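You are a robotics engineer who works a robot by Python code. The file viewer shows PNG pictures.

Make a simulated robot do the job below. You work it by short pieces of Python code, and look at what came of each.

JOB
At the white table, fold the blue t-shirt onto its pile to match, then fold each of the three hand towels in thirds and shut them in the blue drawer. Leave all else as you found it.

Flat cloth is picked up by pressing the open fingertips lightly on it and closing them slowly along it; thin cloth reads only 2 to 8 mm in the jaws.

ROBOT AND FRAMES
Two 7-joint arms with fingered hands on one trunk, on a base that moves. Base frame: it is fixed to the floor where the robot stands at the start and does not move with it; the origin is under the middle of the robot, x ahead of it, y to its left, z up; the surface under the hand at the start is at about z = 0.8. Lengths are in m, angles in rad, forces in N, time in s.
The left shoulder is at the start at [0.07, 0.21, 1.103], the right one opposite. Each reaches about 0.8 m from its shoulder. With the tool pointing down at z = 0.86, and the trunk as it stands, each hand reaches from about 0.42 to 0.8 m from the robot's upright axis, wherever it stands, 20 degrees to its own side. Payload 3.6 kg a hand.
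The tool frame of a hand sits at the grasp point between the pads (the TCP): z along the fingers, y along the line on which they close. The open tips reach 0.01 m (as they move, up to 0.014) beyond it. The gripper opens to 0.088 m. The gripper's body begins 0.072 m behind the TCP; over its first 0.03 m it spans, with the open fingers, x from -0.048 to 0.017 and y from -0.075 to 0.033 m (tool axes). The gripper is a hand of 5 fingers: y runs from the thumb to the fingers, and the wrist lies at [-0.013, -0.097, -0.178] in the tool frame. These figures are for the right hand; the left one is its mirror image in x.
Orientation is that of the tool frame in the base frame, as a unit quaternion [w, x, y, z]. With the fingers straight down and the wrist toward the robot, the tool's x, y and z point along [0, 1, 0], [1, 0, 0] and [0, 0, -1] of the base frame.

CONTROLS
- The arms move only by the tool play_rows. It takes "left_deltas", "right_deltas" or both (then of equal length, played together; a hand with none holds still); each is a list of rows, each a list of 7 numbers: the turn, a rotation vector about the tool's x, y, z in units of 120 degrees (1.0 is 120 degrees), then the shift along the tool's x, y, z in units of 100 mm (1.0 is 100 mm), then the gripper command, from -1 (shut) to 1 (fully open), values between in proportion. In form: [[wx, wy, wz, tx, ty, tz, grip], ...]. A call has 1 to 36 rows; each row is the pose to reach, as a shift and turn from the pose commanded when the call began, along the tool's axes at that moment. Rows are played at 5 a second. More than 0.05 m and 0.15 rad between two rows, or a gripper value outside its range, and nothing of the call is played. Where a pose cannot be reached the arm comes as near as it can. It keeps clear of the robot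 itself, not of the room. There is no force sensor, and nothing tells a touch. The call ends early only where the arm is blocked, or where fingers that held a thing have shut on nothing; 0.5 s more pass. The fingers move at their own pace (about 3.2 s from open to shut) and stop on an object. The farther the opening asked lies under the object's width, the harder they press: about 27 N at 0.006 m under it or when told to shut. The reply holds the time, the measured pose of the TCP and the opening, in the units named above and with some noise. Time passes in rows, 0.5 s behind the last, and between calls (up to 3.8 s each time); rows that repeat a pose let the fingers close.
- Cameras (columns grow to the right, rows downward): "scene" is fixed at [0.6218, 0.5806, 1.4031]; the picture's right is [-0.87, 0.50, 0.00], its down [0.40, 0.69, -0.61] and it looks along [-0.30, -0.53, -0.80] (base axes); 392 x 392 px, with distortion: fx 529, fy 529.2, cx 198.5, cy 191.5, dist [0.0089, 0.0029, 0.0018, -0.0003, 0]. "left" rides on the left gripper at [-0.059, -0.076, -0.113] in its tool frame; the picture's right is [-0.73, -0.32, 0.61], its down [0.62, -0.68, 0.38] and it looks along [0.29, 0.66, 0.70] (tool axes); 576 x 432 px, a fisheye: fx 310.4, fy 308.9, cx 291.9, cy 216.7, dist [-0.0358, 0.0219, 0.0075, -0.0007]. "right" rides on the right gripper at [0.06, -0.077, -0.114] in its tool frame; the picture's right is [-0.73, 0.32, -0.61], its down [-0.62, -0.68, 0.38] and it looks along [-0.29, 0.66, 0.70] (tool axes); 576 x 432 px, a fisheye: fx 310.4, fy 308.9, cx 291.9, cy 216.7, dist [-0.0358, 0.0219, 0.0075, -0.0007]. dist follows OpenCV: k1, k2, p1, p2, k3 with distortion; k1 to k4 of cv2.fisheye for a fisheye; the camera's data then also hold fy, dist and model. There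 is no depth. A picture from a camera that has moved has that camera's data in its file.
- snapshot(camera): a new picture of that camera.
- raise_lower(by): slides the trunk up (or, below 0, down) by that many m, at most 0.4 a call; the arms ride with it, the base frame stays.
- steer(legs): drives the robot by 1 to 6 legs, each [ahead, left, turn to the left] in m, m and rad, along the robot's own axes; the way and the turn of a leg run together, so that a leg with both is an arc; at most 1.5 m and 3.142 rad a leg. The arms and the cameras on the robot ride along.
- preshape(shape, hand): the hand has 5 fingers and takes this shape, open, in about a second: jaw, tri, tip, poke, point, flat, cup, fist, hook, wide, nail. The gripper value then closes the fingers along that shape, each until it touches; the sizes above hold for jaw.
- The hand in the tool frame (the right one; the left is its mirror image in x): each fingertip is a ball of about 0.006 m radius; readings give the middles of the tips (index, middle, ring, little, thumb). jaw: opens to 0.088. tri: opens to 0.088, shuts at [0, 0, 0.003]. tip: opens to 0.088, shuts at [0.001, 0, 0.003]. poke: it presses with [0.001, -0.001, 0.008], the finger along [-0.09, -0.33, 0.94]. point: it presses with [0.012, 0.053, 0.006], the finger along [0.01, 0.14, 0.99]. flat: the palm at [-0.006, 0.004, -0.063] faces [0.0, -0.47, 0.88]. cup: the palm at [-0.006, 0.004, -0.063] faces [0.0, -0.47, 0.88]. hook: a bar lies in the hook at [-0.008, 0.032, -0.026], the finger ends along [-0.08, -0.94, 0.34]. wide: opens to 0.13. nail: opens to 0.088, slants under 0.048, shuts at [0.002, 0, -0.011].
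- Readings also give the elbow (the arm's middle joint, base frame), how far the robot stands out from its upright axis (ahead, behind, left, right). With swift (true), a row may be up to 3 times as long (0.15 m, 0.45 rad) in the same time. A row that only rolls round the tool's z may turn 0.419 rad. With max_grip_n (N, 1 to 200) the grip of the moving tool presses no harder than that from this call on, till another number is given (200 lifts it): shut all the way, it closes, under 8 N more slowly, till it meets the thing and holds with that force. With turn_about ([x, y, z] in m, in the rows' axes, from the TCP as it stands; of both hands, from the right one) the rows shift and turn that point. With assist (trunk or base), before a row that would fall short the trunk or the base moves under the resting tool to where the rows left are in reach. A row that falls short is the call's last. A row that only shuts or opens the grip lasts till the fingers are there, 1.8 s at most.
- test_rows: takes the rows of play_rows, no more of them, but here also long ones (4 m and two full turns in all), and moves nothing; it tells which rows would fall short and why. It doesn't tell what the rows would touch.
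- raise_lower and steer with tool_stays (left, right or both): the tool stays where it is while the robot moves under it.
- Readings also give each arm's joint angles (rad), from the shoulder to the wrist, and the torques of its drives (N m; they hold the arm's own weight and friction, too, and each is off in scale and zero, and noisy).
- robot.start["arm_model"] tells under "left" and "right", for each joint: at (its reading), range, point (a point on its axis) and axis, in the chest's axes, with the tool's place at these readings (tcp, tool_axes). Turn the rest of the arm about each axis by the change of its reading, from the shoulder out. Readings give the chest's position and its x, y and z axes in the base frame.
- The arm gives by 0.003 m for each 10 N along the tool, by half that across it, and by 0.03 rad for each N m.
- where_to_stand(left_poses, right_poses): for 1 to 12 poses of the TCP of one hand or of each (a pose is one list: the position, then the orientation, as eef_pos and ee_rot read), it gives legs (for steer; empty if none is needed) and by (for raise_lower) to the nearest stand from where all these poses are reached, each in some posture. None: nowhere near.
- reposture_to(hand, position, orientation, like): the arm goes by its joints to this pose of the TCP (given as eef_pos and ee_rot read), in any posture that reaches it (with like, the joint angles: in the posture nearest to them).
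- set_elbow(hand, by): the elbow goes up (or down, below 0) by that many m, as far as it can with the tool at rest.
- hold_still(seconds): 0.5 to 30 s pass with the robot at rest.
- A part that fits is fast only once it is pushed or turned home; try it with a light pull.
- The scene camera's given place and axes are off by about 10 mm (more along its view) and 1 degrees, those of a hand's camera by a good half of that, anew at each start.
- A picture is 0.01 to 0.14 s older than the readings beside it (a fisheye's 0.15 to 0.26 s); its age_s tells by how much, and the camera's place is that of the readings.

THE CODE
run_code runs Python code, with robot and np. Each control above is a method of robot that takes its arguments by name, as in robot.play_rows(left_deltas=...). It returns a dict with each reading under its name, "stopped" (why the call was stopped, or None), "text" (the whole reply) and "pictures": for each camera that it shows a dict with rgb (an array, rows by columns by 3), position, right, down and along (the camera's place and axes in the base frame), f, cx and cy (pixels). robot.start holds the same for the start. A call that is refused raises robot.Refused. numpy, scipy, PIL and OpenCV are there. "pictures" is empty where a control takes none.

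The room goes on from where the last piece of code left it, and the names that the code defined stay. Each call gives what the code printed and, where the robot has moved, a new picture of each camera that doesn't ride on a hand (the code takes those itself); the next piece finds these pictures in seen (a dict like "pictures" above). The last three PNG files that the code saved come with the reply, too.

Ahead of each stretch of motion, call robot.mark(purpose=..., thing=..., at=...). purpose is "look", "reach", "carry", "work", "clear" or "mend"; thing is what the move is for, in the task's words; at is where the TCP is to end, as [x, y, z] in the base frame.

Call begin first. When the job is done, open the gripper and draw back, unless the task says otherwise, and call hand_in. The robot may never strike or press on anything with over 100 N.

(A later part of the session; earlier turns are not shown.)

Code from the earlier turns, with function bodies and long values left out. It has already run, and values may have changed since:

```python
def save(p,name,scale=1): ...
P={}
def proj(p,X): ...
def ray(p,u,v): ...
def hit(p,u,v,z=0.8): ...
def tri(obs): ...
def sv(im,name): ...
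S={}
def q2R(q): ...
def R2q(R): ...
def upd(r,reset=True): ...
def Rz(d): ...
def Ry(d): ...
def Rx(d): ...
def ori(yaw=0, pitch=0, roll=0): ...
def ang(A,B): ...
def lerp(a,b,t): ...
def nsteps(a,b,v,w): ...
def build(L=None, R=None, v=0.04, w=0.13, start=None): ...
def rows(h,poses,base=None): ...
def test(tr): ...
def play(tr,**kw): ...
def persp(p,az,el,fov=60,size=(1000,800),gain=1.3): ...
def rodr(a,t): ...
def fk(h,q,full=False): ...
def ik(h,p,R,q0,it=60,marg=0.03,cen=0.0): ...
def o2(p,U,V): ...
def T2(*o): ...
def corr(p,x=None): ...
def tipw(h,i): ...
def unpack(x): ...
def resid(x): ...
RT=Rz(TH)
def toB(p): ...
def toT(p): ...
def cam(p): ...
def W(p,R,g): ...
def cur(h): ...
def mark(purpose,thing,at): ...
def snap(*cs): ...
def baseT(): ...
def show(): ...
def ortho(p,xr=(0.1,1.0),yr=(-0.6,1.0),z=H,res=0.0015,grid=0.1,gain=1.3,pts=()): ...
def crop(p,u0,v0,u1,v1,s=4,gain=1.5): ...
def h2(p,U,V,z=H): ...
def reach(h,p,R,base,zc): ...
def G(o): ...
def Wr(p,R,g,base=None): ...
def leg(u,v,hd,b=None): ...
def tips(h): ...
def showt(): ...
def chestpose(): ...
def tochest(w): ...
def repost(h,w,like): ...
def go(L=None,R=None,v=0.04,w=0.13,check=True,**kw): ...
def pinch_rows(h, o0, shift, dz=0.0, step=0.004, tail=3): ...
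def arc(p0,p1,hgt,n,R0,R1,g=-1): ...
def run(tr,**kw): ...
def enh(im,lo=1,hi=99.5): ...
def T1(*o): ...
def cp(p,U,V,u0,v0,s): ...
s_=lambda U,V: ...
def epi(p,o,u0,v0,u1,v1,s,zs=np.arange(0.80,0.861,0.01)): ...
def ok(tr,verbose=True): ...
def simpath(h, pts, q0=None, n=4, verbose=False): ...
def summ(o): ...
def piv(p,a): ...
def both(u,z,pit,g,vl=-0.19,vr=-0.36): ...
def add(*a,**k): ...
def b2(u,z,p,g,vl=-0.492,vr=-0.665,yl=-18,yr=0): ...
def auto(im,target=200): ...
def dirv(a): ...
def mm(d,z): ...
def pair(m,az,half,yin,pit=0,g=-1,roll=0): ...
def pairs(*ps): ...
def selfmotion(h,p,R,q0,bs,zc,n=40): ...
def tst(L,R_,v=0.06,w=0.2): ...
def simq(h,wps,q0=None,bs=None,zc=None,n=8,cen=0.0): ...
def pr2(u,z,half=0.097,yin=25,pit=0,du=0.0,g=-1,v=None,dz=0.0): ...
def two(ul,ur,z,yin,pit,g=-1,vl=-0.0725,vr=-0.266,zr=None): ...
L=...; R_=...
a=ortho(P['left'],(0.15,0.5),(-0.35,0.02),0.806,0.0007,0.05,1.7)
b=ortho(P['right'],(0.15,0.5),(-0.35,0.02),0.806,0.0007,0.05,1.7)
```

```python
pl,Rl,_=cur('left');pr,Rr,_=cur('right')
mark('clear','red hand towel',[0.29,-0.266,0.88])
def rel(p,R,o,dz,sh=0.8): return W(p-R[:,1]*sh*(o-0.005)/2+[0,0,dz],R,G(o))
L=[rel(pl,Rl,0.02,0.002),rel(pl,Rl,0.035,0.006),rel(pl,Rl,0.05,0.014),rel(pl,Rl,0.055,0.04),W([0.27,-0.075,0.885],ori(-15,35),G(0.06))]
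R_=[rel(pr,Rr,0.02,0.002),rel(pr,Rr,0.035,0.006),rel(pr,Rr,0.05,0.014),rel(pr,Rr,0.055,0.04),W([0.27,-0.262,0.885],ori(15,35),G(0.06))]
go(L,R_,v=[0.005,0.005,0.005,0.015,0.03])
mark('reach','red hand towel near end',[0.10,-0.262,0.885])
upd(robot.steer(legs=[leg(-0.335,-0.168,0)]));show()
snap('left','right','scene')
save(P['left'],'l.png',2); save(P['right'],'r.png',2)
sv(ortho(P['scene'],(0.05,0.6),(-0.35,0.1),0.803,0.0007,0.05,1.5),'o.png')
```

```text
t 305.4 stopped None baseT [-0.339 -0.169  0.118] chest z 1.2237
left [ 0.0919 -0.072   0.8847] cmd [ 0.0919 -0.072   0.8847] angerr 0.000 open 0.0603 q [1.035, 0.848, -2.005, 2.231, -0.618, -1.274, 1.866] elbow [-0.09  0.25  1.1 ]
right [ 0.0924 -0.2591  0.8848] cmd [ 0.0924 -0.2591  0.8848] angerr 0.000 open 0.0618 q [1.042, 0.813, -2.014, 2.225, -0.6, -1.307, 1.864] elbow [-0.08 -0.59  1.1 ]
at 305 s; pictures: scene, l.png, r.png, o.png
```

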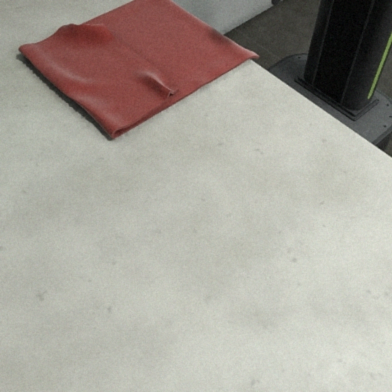

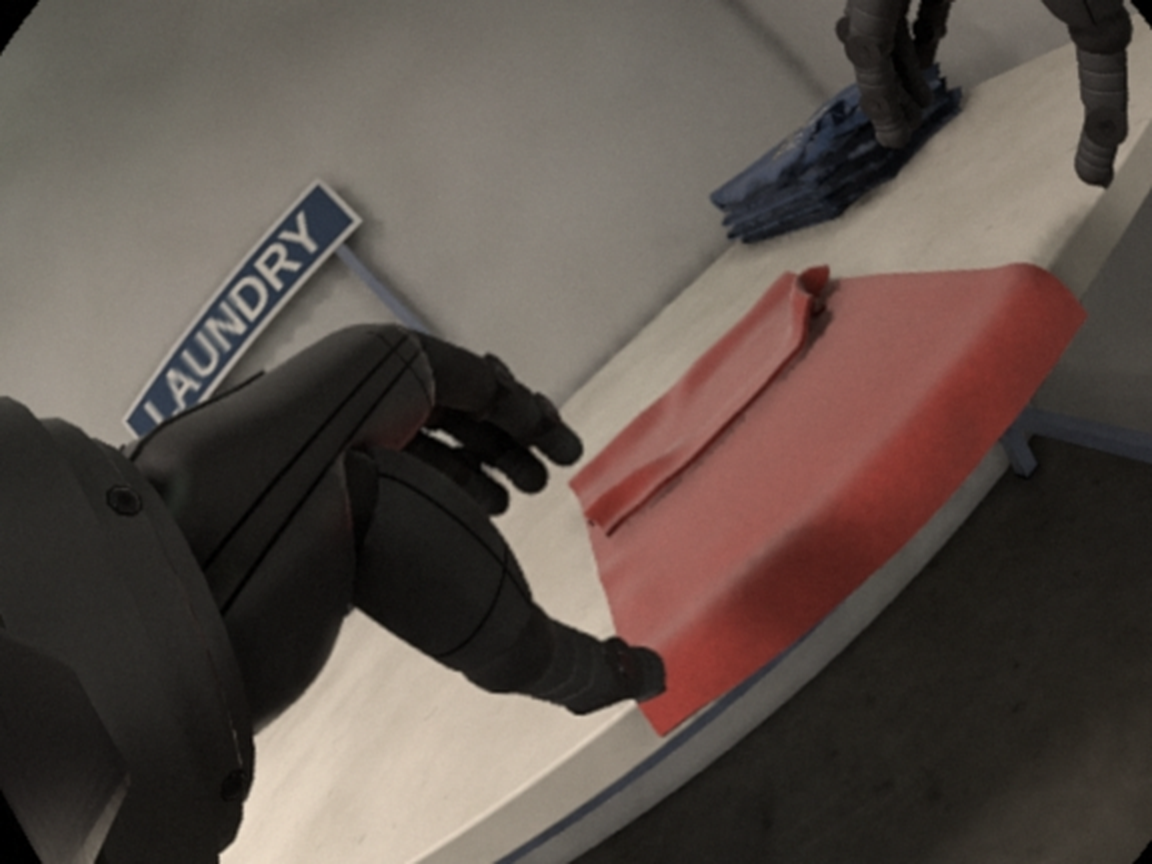

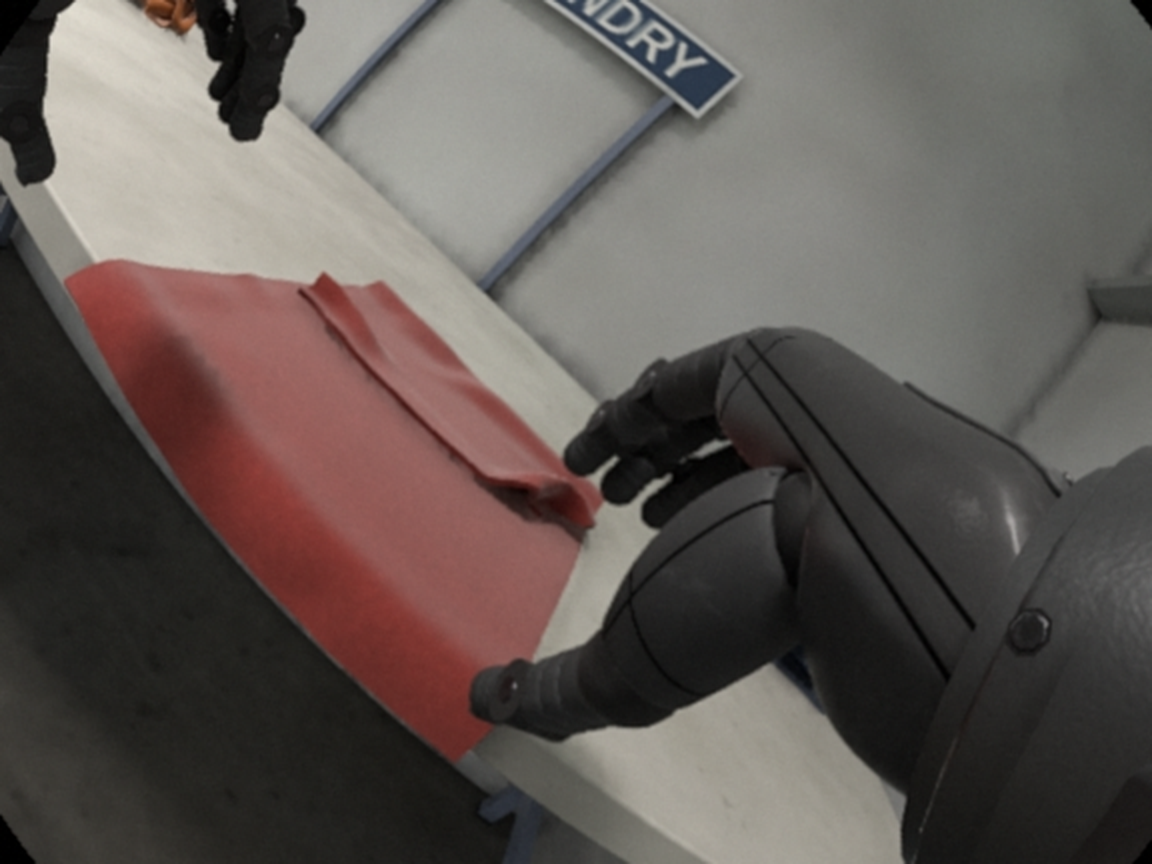

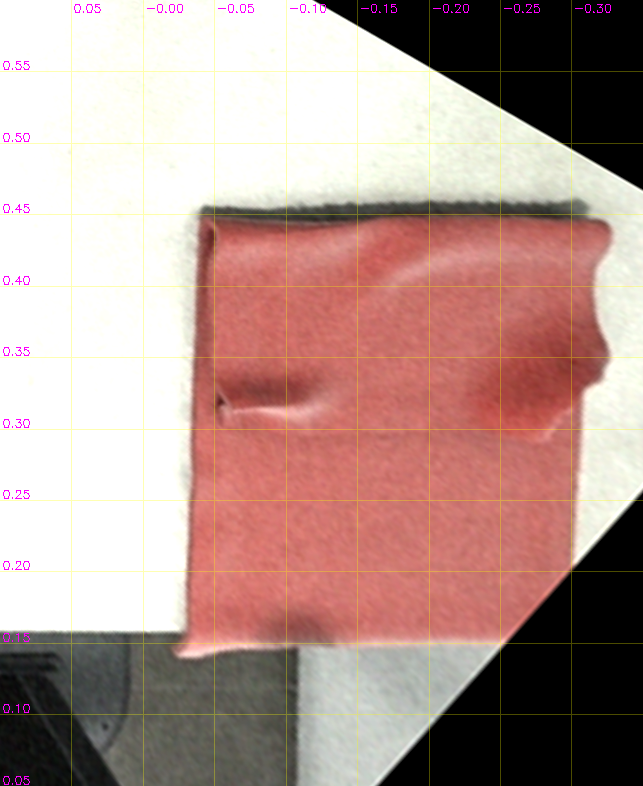

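```python
sv(np.hstack([crop(P['left'],370,115,440,185,9,2.0),crop(P['right'],230,215,310,285,9,2.0)]),'c.png')
sv(np.hstack([crop(P['left'],275,225,345,285,9,2.0),crop(P['right'],140,125,220,185,9,2.0)]),'c2.png')
T2((P['left'],662,736),(P['right'],66,281))
T2((P['left'],1086,316),(P['right'],456,762))
T2((P['left'],607,535),(P['right'],300,290))
T2((P['left'],571,485),(P['right'],384,282))
T2((P['left'],828,266),(P['right'],590,520))
T2((P['left'],793,273),(P['right'],601,497))
```

```text
[ 0.133  -0.0316  0.7906] [0.0002 0.0002]
[ 0.1392 -0.2989  0.7722] [0.0009 0.0009]
[ 0.3077 -0.0501  0.807 ] [0.0003 0.0003]
[ 0.4443 -0.0404  0.8152] [0.0016 0.0016]
[ 0.3483 -0.2942  0.8225] [0.0003 0.0003]
[ 0.4194 -0.2975  0.8205] [0.0011 0.0011]
at 305 s; pictures: c.png, c2.png
```

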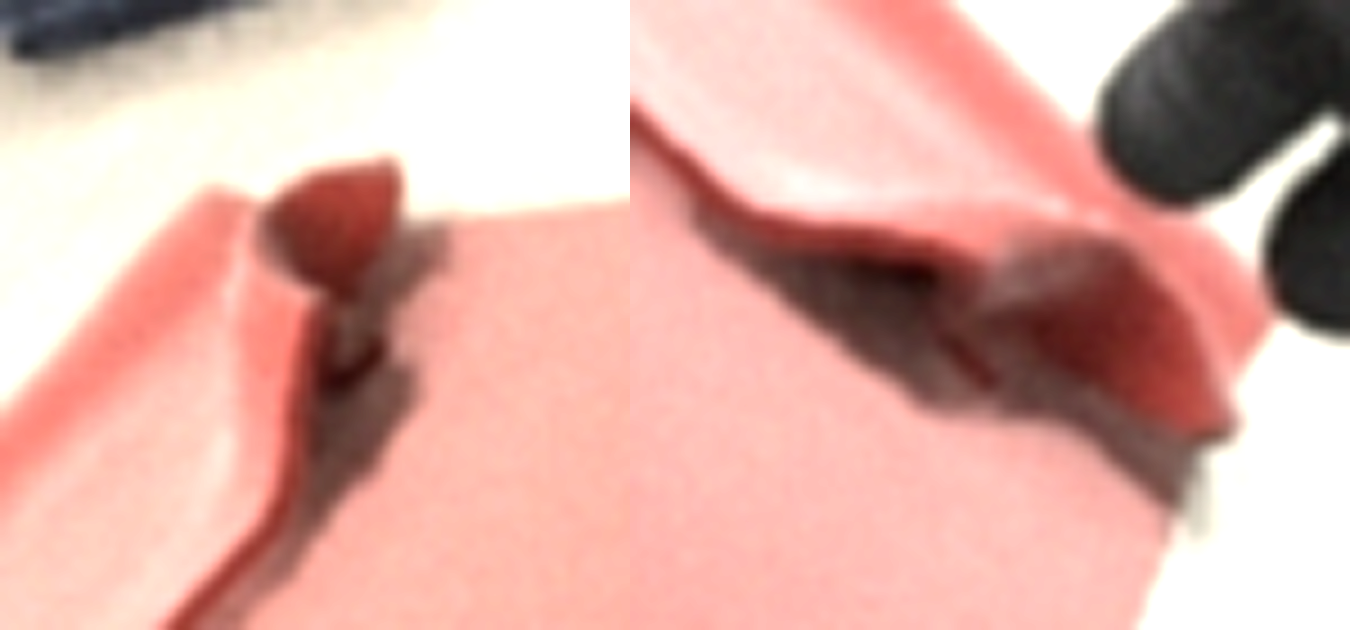

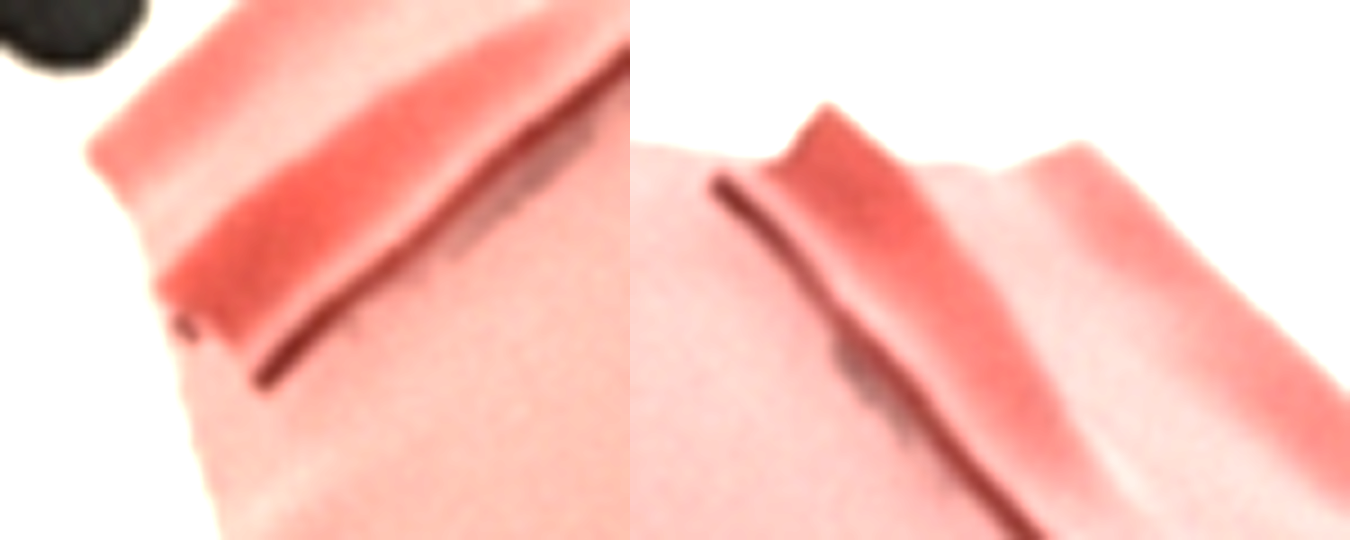

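```python
T2((P['left'],811,297),(P['right'],538,497))
T2((P['left'],824,307),(P['right'],540.5,515))
T2((P['left'],815,316),(P['right'],530,502))
T2((P['left'],798,279),(P['right'],555,483))
sv(crop(P['scene'],30,5,130,65,10,1.7),'c.png')
```

```text
[ 0.3215 -0.2568  0.8204] [0.0022 0.0022]
[ 0.3409 -0.2678  0.8043] [0.0005 0.0005]
[ 0.3385 -0.2567  0.8059] [0.0002 0.0002]
[ 0.3225 -0.2581  0.8349] [0.0027 0.0027]
at 305 s; pictures: c.png
```

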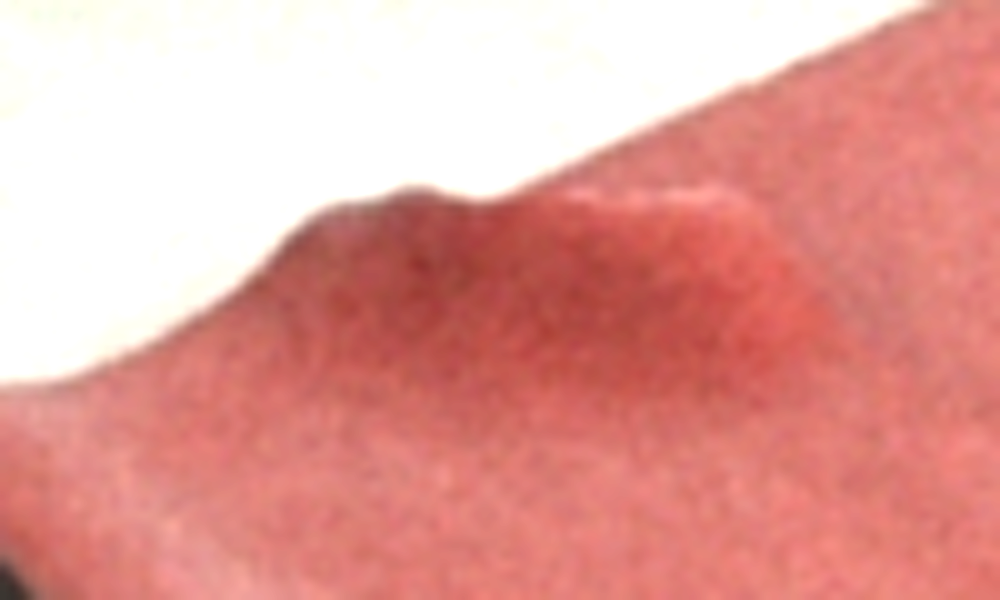

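```python
mark('mend','red hand towel tucked corner',[0.315,-0.24,0.82])
go(None,[W([0.285,-0.243,0.862],ori(15,28),G(0.036))],v=0.035)
show()
snap('right')
save(P['right'],'r.png',2)
sv(ortho(P['right'],(0.25,0.42),(-0.33,-0.15),0.815,0.0003,0.02,1.8),'o.png')
```

```text
t 308.0 stopped None baseT [-0.339 -0.169  0.118] chest z 1.2227
left [ 0.0913 -0.0718  0.885 ] cmd [ 0.0919 -0.072   0.8847] angerr 0.000 open 0.0603 q [1.037, 0.85, -2.005, 2.236, -0.618, -1.278, 1.862] elbow [-0.09  0.25  1.1 ]
right [ 0.2851 -0.2425  0.8613] cmd [ 0.285 -0.243  0.862] angerr 0.005 open 0.036 q [1.194, 0.548, -1.843, 1.532, -0.175, -0.766, 1.798] elbow [-0.01 -0.52  1.11]
at 308 s; pictures: scene, r.png, o.png
```

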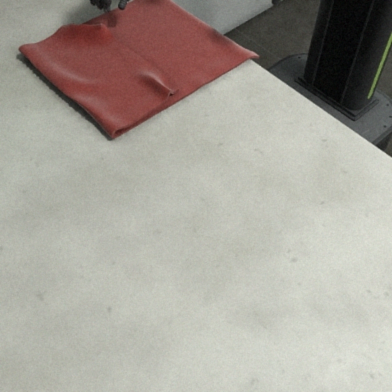

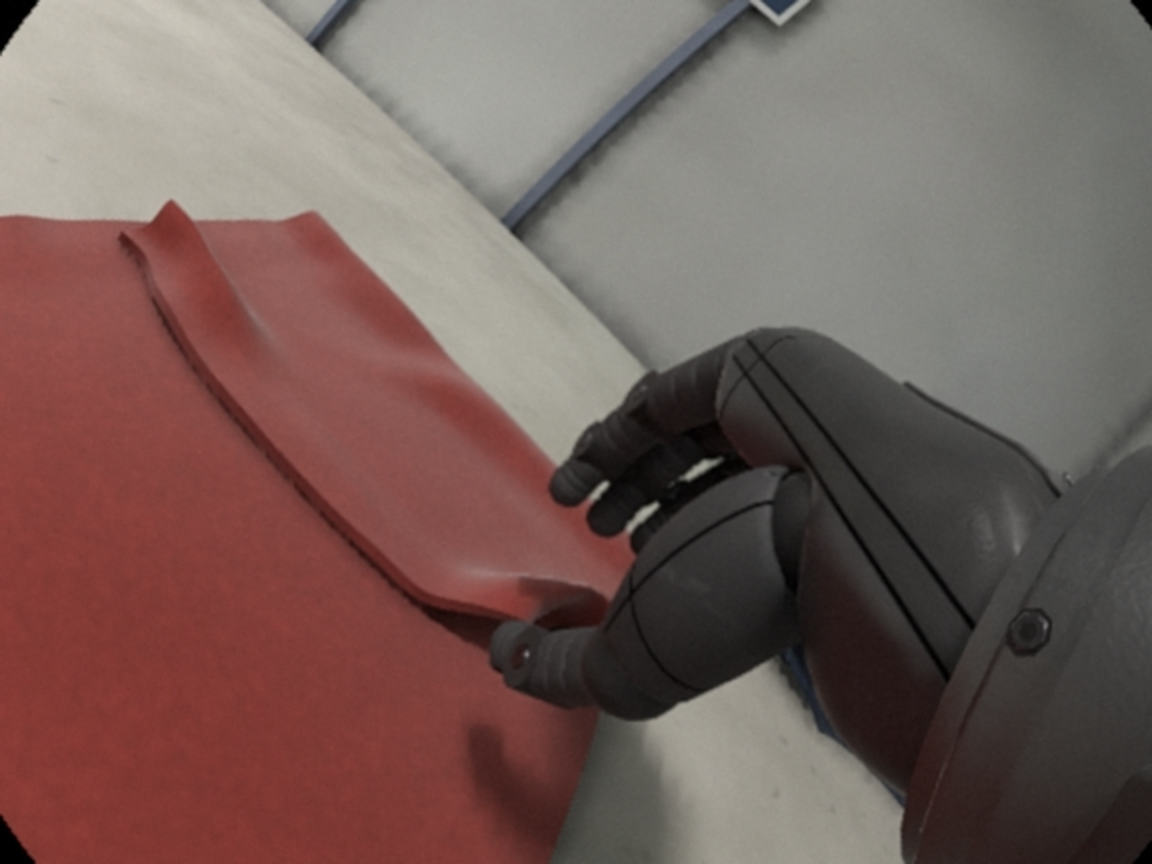

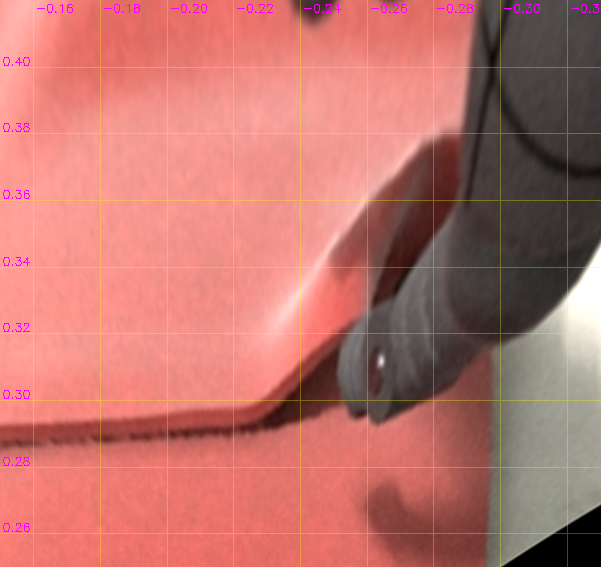

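```python
R=ori(20,35);y=R[:,1]
t0=np.array([0.292,-0.258,0.8135]);t1=np.array([0.319,-0.249,0.8135])
go(None,[W(t0+0.024*y,R,G(0.036)),W(t1+0.024*y,R,G(0.036))],v=[0.02,0.01],max_grip_n=12)
showt()
run({'right':pinch_rows('right',0.036,-1,step=0.006,tail=2)})
print(S['right_opening'])
p,R,_=cur('right')
go(None,[W(p+[0.004,0,0.035],R,-1)],v=0.012)
show()
snap('right','left')
save(P['right'],'r.png',2);sv(crop(P['left'],330,80,480,200,6,1.8),'l.png')
```

```text
left tips z [0.9024 0.9032 0.9055 0.9147 0.8611] local z [0.004, 0.0028, -0.0002, -0.0107, 0.0032] tq [8.95, 1.95, 4.27, 3.79, -0.58, -0.25, -0.05]
right tips z [0.8381 0.8378 0.8407 0.8501 0.8101] local z [0.0026, 0.0032, 0.0009, -0.0104, 0.0029] tq [14.06, 1.27, 4.68, 0.63, -0.18, -0.43, -0.04]
0.0
t 312.9 stopped None baseT [-0.339 -0.169  0.118] chest z 1.2231
left [ 0.0913 -0.0719  0.885 ] cmd [ 0.0919 -0.072   0.8847] angerr 0.000 open 0.0603 q [1.035, 0.85, -2.007, 2.234, -0.618, -1.278, 1.864] elbow [-0.09  0.25  1.1 ]
right [ 0.3292 -0.2472  0.852 ] cmd [ 0.3292 -0.2468  0.8531] angerr 0.004 open 0.0 q [1.096, 0.496, -1.747, 1.269, -0.545, -0.532, 2.021] elbow [-0.02 -0.5   1.09]
at 313 s; pictures: scene, r.png, l.png
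```

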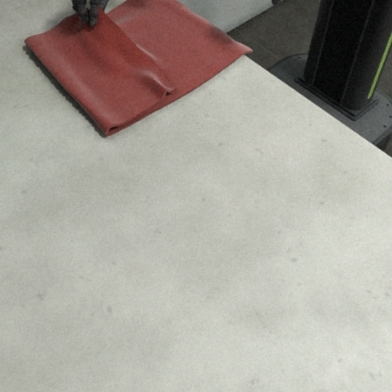

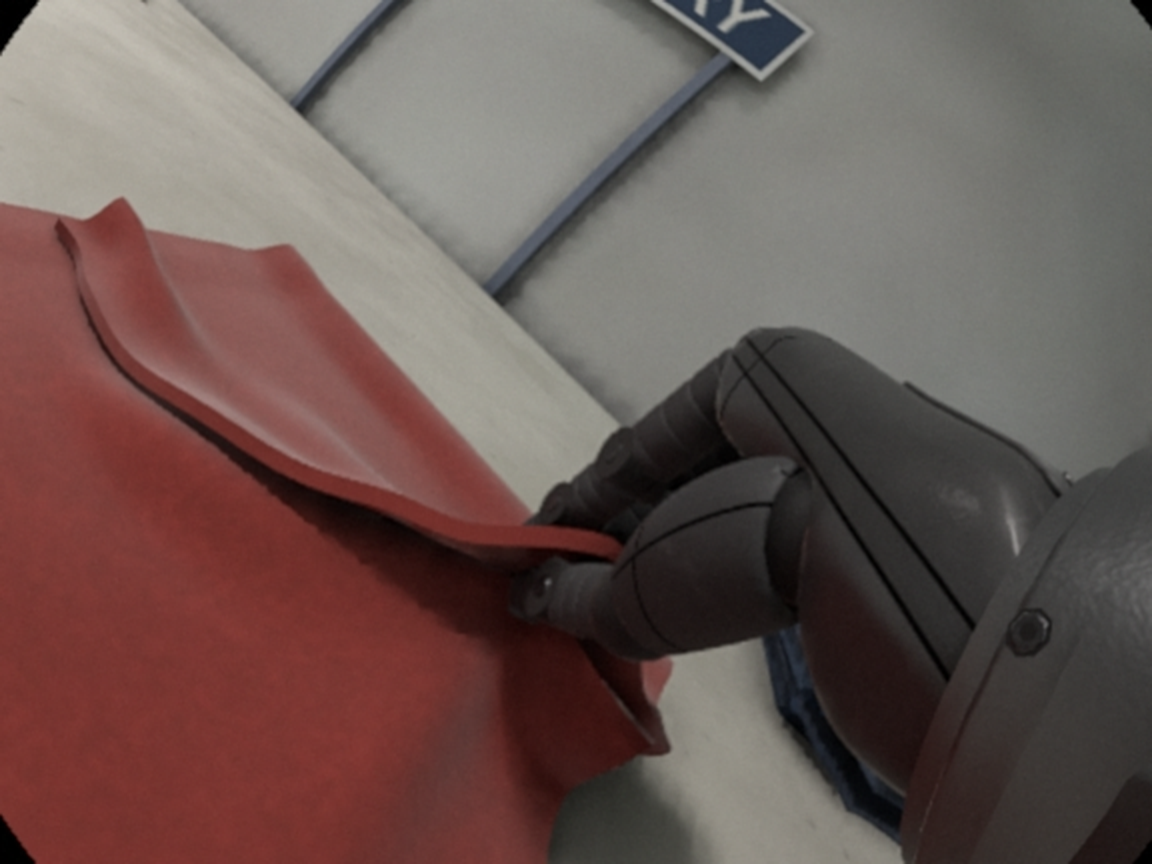

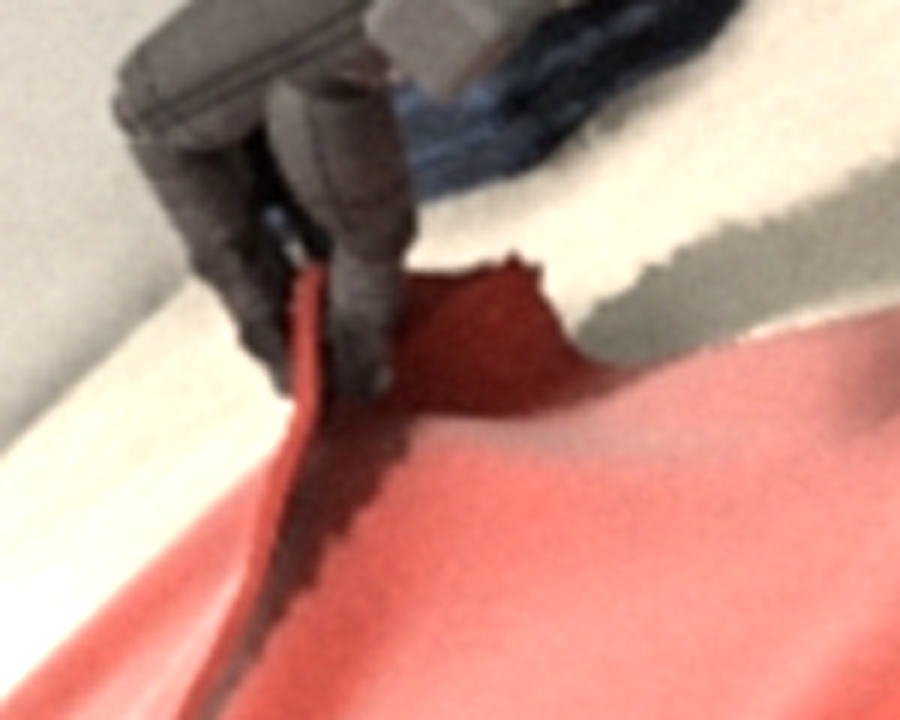

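```python
T2((P['left'],832,246.5),(P['right'],668,750))
T2((P['left'],840,250),(P['right'],645,752))
snap('scene')
sv(crop(P['right'],230,240,370,410,6,2.4),'c.png')
sv(crop(P['scene'],0,0,270,150,4,1.6),'c2.png')
sv(ortho(P['scene'],(0.05,0.6),(-0.35,0.1),0.803,0.0007,0.05,1.5),'o.png')
```

```text
[ 0.328  -0.3008  0.8357] [0.0036 0.0036]
[ 0.3256 -0.2995  0.831 ] [0.0005 0.0005]
at 313 s; pictures: c.png, c2.png, o.png
```

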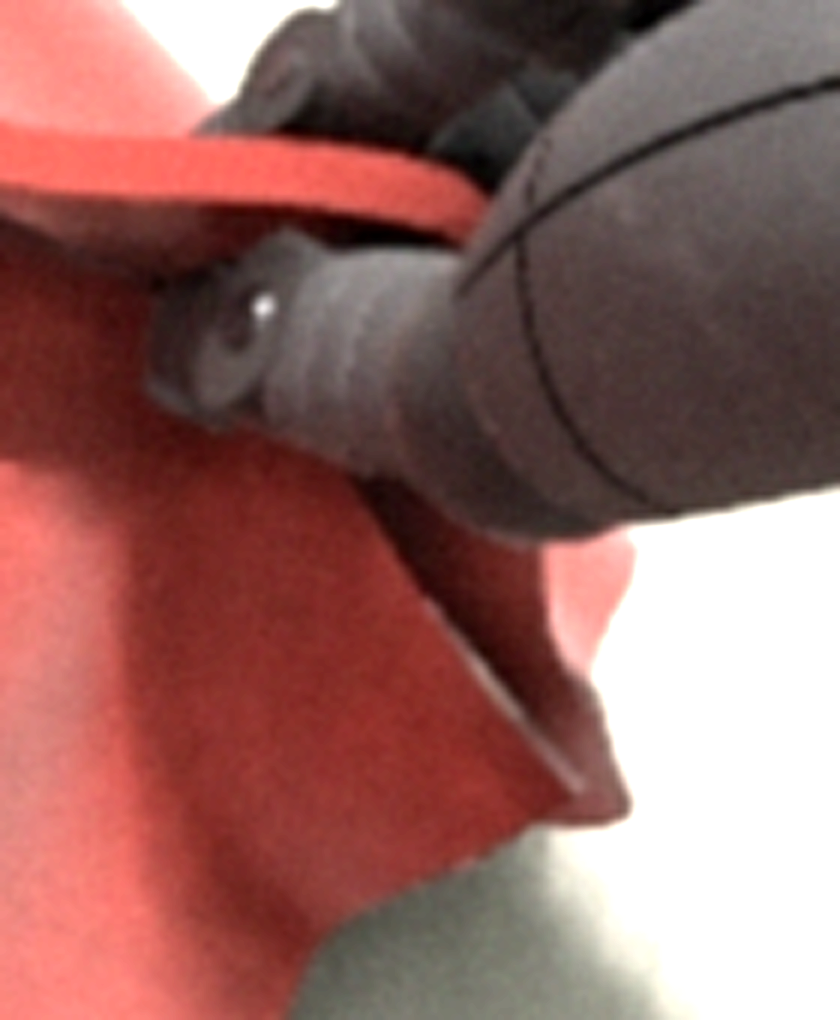

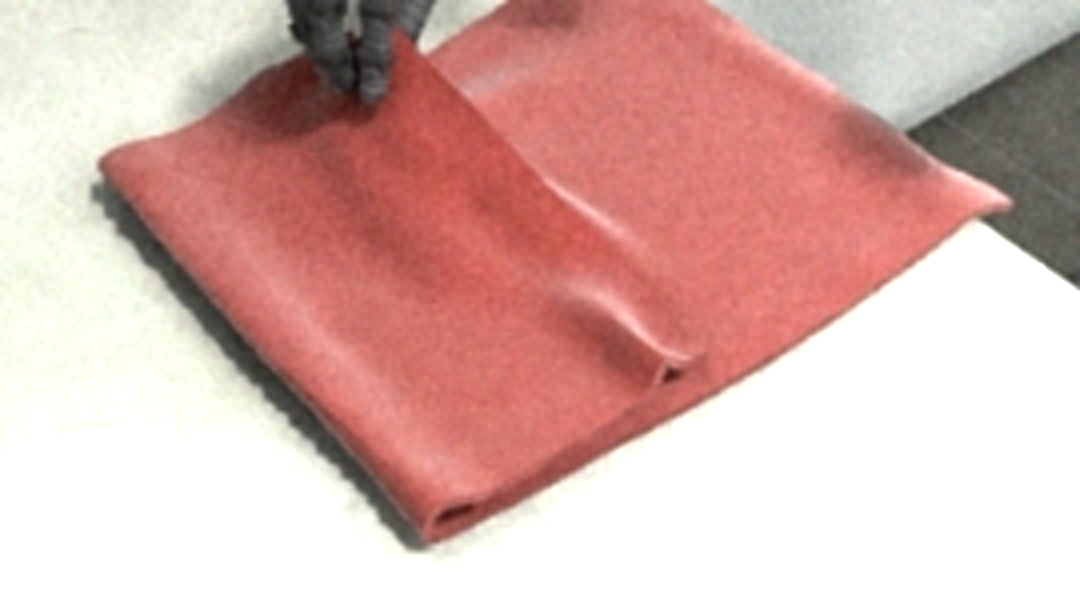

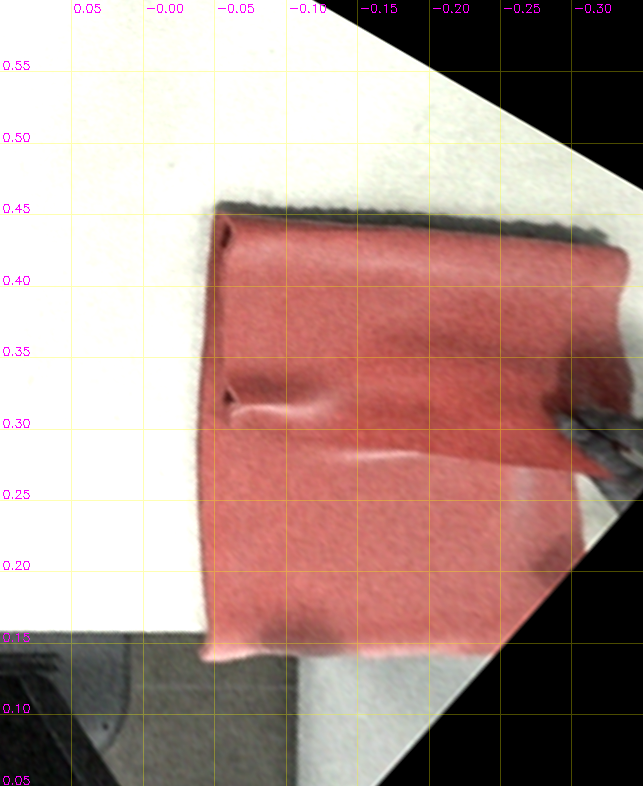

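```python
R=ori(20,35);y=R[:,1]
p=np.array([0.325,-0.246,0.819])
go(None,[W(p,R,-1)],v=0.012)
t=p-0.004*y
mark('clear','red hand towel',[0.092,-0.262,0.87])
go(None,[W(t+0.012*y,R,G(0.016)),W(t+0.019*y+[-0.004,0,0],R,G(0.03)),W(t+0.022*y+[-0.02,-0.006,0.002],R,G(0.04)),W(t+0.024*y+[-0.05,-0.012,0.012],R,G(0.045)),W([0.2,-0.258,0.875],ori(15,35),G(0.055)),W([0.10,-0.262,0.87],ori(13,40),G(0.06))],v=[0.005,0.005,0.01,0.02,0.04,0.04])
show()
snap('left','right','scene')
save(P['left'],'l.png',2); save(P['right'],'r.png',2)
sv(ortho(P['scene'],(0.05,0.6),(-0.35,0.1),0.803,0.0007,0.05,1.5),'o.png')
```

```text
t 317.4 stopped None baseT [-0.339 -0.169  0.118] chest z 1.2237
left [ 0.0916 -0.072   0.8849] cmd [ 0.0919 -0.072   0.8847] angerr 0.000 open 0.0603 q [1.035, 0.848, -2.005, 2.231, -0.618, -1.274, 1.866] elbow [-0.09  0.25  1.1 ]
right [ 0.1007 -0.2621  0.8697] cmd [ 0.1   -0.262  0.87 ] angerr 0.001 open 0.0597 q [0.794, 0.822, -1.803, 2.126, -0.78, -1.251, 1.836] elbow [-0.11 -0.59  1.06]
at 317 s; pictures: scene, l.png, r.png, o.png
```

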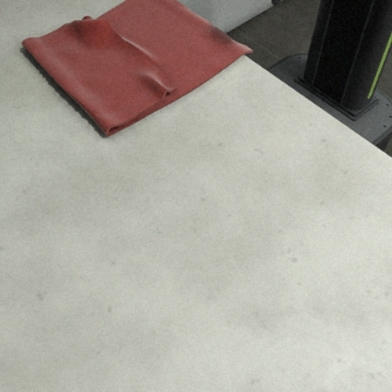

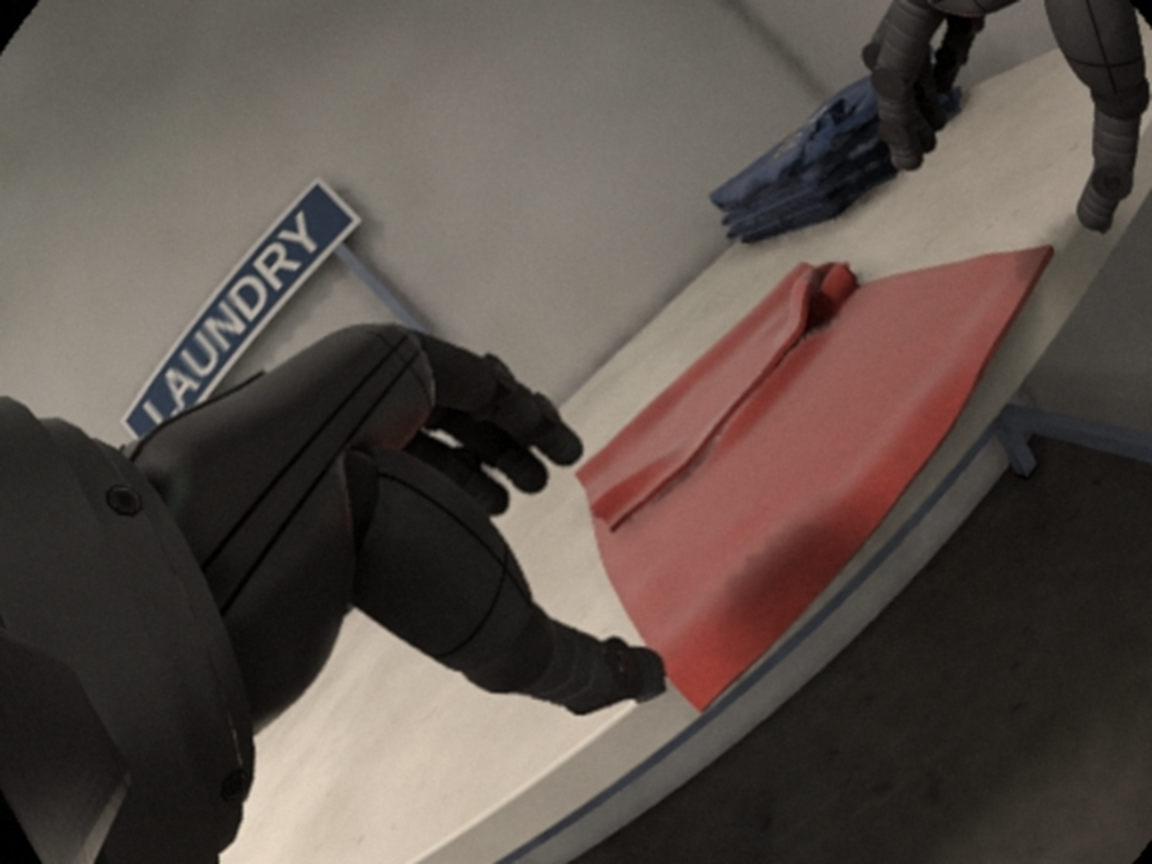

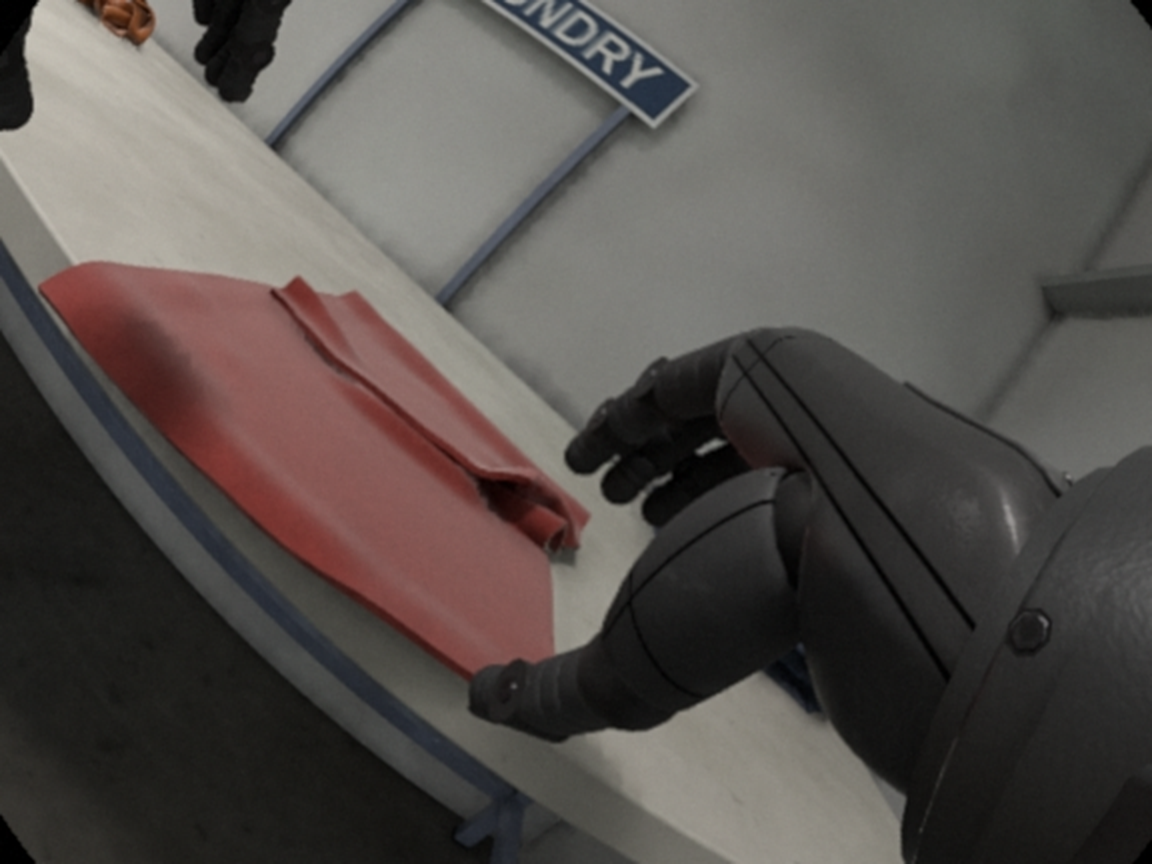

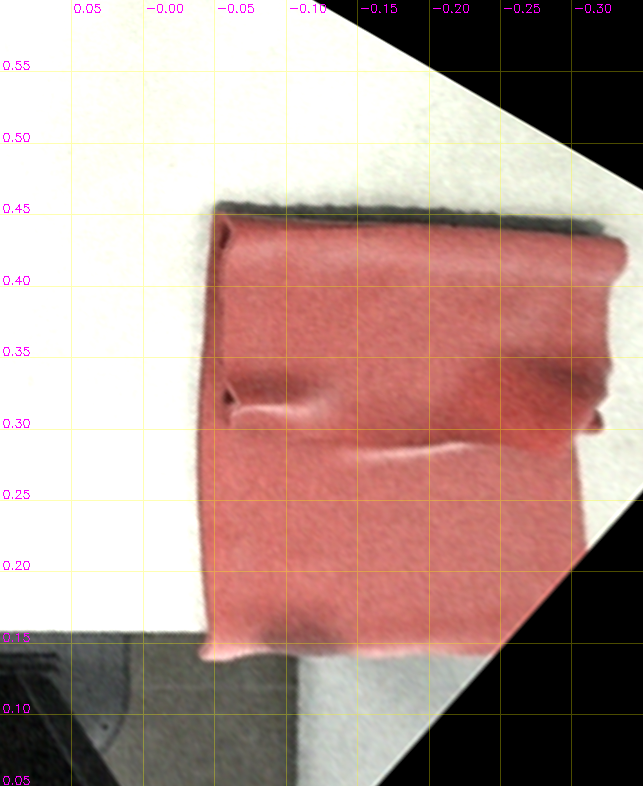

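```python
print(h2(P['left'],1051,248,0.802))
T2((P['left'],703,711),(P['right'],40,288))
sv(np.hstack([crop(P['left'],380,115,450,185,9,2.0),crop(P['right'],225,215,305,285,9,2.0)]),'c.png')
# near edge by matching the two silhouettes
Lp=[(703,711),(800,612),(860,550),(920,470),(960,410),(1000,335),(1030,290)]
Rp=np.array([(40,288),(85,350),(140,415),(200,470),(280,545),(340,585),(400,627),(470,678)],float)
tt=np.linspace(0,len(Rp)-1,300);Rd=np.c_[np.interp(tt,range(len(Rp)),Rp[:,0]),np.interp(tt,range(len(Rp)),Rp[:,1])]
for q in Lp:
    best=min(((tri([o2(P['left'],*q),o2(P['right'],*r)])) for r in Rd),key=lambda x:x[1][0]);print(best[0].round(3),np.round(best[1],4))
a=ortho(P['left'],(0.1,0.5),(-0.35,0.02),0.803,0.0007,0.05,1.7);b=ortho(P['right'],(0.1,0.5),(-0.35,0.02),0.803,0.0007,0.05,1.7)
sv(np.hstack([a,b]),'o2.png')
```

```text
[ 0.15707888 -0.31563554  0.802     ]
[ 0.1282 -0.0511  0.7908] [0.0006 0.0006]
[ 0.145 -0.047  0.778] [0. 0.]
[ 0.179 -0.104  0.759] [0. 0.]
[ 0.148 -0.138  0.782] [0. 0.]
[ 0.157 -0.183  0.781] [0. 0.]
[ 0.154 -0.214  0.789] [0. 0.]
[ 0.174 -0.269  0.784] [0. 0.]
[ 0.145 -0.277  0.804] [0.0012 0.0012]
at 317 s; pictures: c.png, o2.png
```

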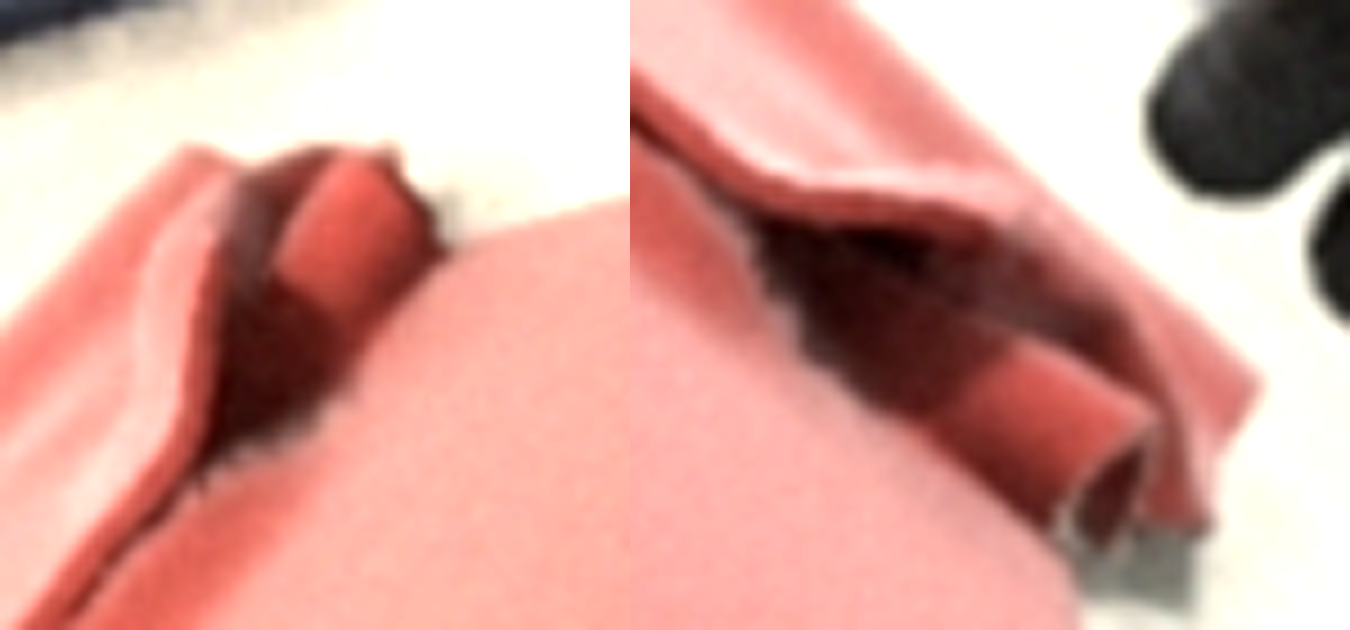

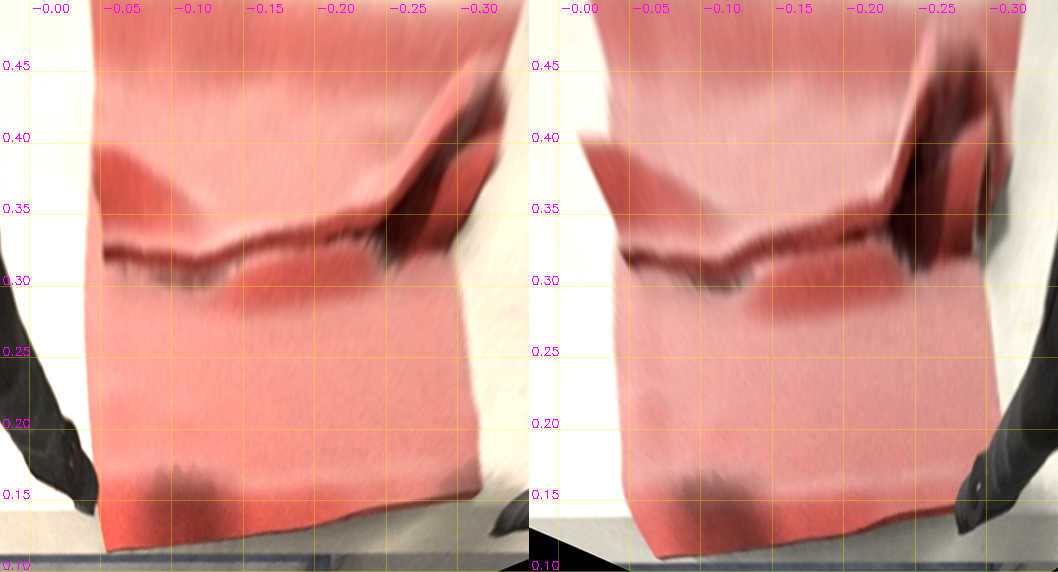

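```python
def ftip(f,R,o):
    # TCP for the fingertip centre at f, opening o
    return W(np.array(f,float)-R[:,1]*(o/2+0.006)-R[:,2]*0.003,R,G(o))
def clamp_path(h,u0,v0,v1,zt,u1=0.150):
    sg=1 if h=='left' else -1
    o=0.06
    return [ftip([u0-0.005,v0,zt+0.028],ori(-10*sg,52),o),ftip([u0,v0,zt],ori(-10*sg,55),o),ftip([u1,v1,zt],ori(-10*sg,72),o)]
L=clamp_path('left',0.163,-0.082,-0.080,0.8068);R_=clamp_path('right',0.194,-0.275,-0.268,0.8068)
for w in L+R_:
    p=toT(w[0]);R=RT.T@w[1];print(p.round(3),'thumb',(p-R[:,1]*0.036+R[:,2]*0.002).round(3))
print(tst(L,R_,0.03,0.13))
```

```text
[ 0.134 -0.078  0.808] thumb [ 0.114 -0.074  0.779]
[ 0.14  -0.078  0.779] thumb [ 0.122 -0.075  0.748]
[ 0.136 -0.078  0.773] thumb [ 0.127 -0.076  0.739]
[ 0.165 -0.279  0.808] thumb [ 0.145 -0.283  0.779]
[ 0.171 -0.279  0.779] thumb [ 0.153 -0.282  0.748]
[ 0.136 -0.27   0.773] thumb [ 0.127 -0.272  0.739]
(8, 'every row is in reach')
at 317 s; pictures: scene
```

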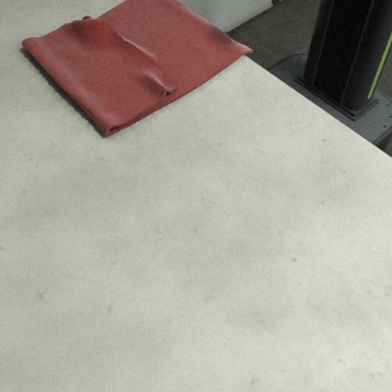

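```python
def clamp_path(h,u0,v0,v1,zt,u1=0.151):
    sg=1 if h=='left' else -1
    return [ftip([u0-0.005,v0,zt+0.03],ori(-10*sg,42),0.075),ftip([u0,v0,zt],ori(-10*sg,42),0.075),ftip([u1,v1,zt],ori(-10*sg,70),0.066)]
L=clamp_path('left',0.163,-0.082,-0.080,0.8068);R_=clamp_path('right',0.194,-0.275,-0.268,0.8068)
for w in L+R_:
    p=toT(w[0]);R=RT.T@w[1];o=(w[2]+1)/2*0.088;print(p.round(3),'thumb',(p-R[:,1]*(o/2+0.006)+R[:,2]*0.002).round(3))
mark('reach','red hand towel near end',toT(R_[-1][0]))
go(L[:2],R_[:2],v=[0.025,0.01],max_grip_n=20)
showt();print(tips('left').round(3),tips('right').round(3))
go(L[2:],R_[2:],v=0.01,w=0.09)
showt();print(tips('left').round(3),tips('right').round(3))
snap('left','right','scene')
save(P['left'],'l.png',2); save(P['right'],'r.png',2)
sv(ortho(P['scene'],(0.05,0.6),(-0.35,0.1),0.803,0.0007,0.05,1.5),'o.png')
```

```text
[ 0.124 -0.076  0.81 ] thumb [ 0.094 -0.071  0.779]
[ 0.129 -0.076  0.78 ] thumb [ 0.099 -0.071  0.749]
[ 0.135 -0.077  0.771] thumb [ 0.124 -0.075  0.734]
[ 0.155 -0.281  0.81 ] thumb [ 0.125 -0.286  0.779]
[ 0.16  -0.281  0.78 ] thumb [ 0.13  -0.286  0.749]
[ 0.135 -0.271  0.771] thumb [ 0.124 -0.273  0.734]
left tips z [0.8092 0.81   0.8111 0.8217 0.7498] local z [0.0031, 0.0027, 0.0006, -0.0136, 0.0035] tq [7.0, 1.19, 3.2, 3.05, -0.32, -0.08, 0.01]
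right tips z [0.8076 0.8081 0.8103 0.8175 0.7488] local z [0.0032, 0.0031, 0.0002, -0.0125, 0.0031] tq [7.2, 2.1, 3.25, 1.96, -0.18, -0.13, 0.01]
[[ 0.162 -0.087  0.809]
 [ 0.164 -0.073  0.81 ]
 [ 0.165 -0.059  0.811]
 [ 0.158 -0.045  0.822]
 [ 0.099 -0.07   0.75 ]] [[ 0.192 -0.269  0.808]
 [ 0.195 -0.284  0.808]
 [ 0.196 -0.298  0.81 ]
 [ 0.187 -0.312  0.817]
 [ 0.129 -0.287  0.749]]
left tips z [0.809  0.8086 0.8108 0.8137 0.7329] local z [0.0033, 0.0034, -0.0003, -0.0121, 0.0029] tq [5.46, 0.24, 2.19, 2.8, -0.11, -0.1, -0.05]
right tips z [0.8071 0.8092 0.8093 0.8137 0.7348] local z [0.0031, 0.0024, -0.0002, -0.0109, 0.0021] tq [5.12, 0.77, 2.11, 1.89, -0.27, -0.18, 0.06]
[[ 0.15  -0.085  0.809]
 [ 0.152 -0.071  0.809]
 [ 0.152 -0.057  0.811]
 [ 0.143 -0.042  0.814]
 [ 0.123 -0.075  0.733]] [[ 0.151 -0.263  0.807]
 [ 0.153 -0.278  0.809]
 [ 0.153 -0.291  0.809]
 [ 0.145 -0.306  0.814]
 [ 0.125 -0.273  0.735]]
at 321 s; pictures: scene, l.png, r.png, o.png
```

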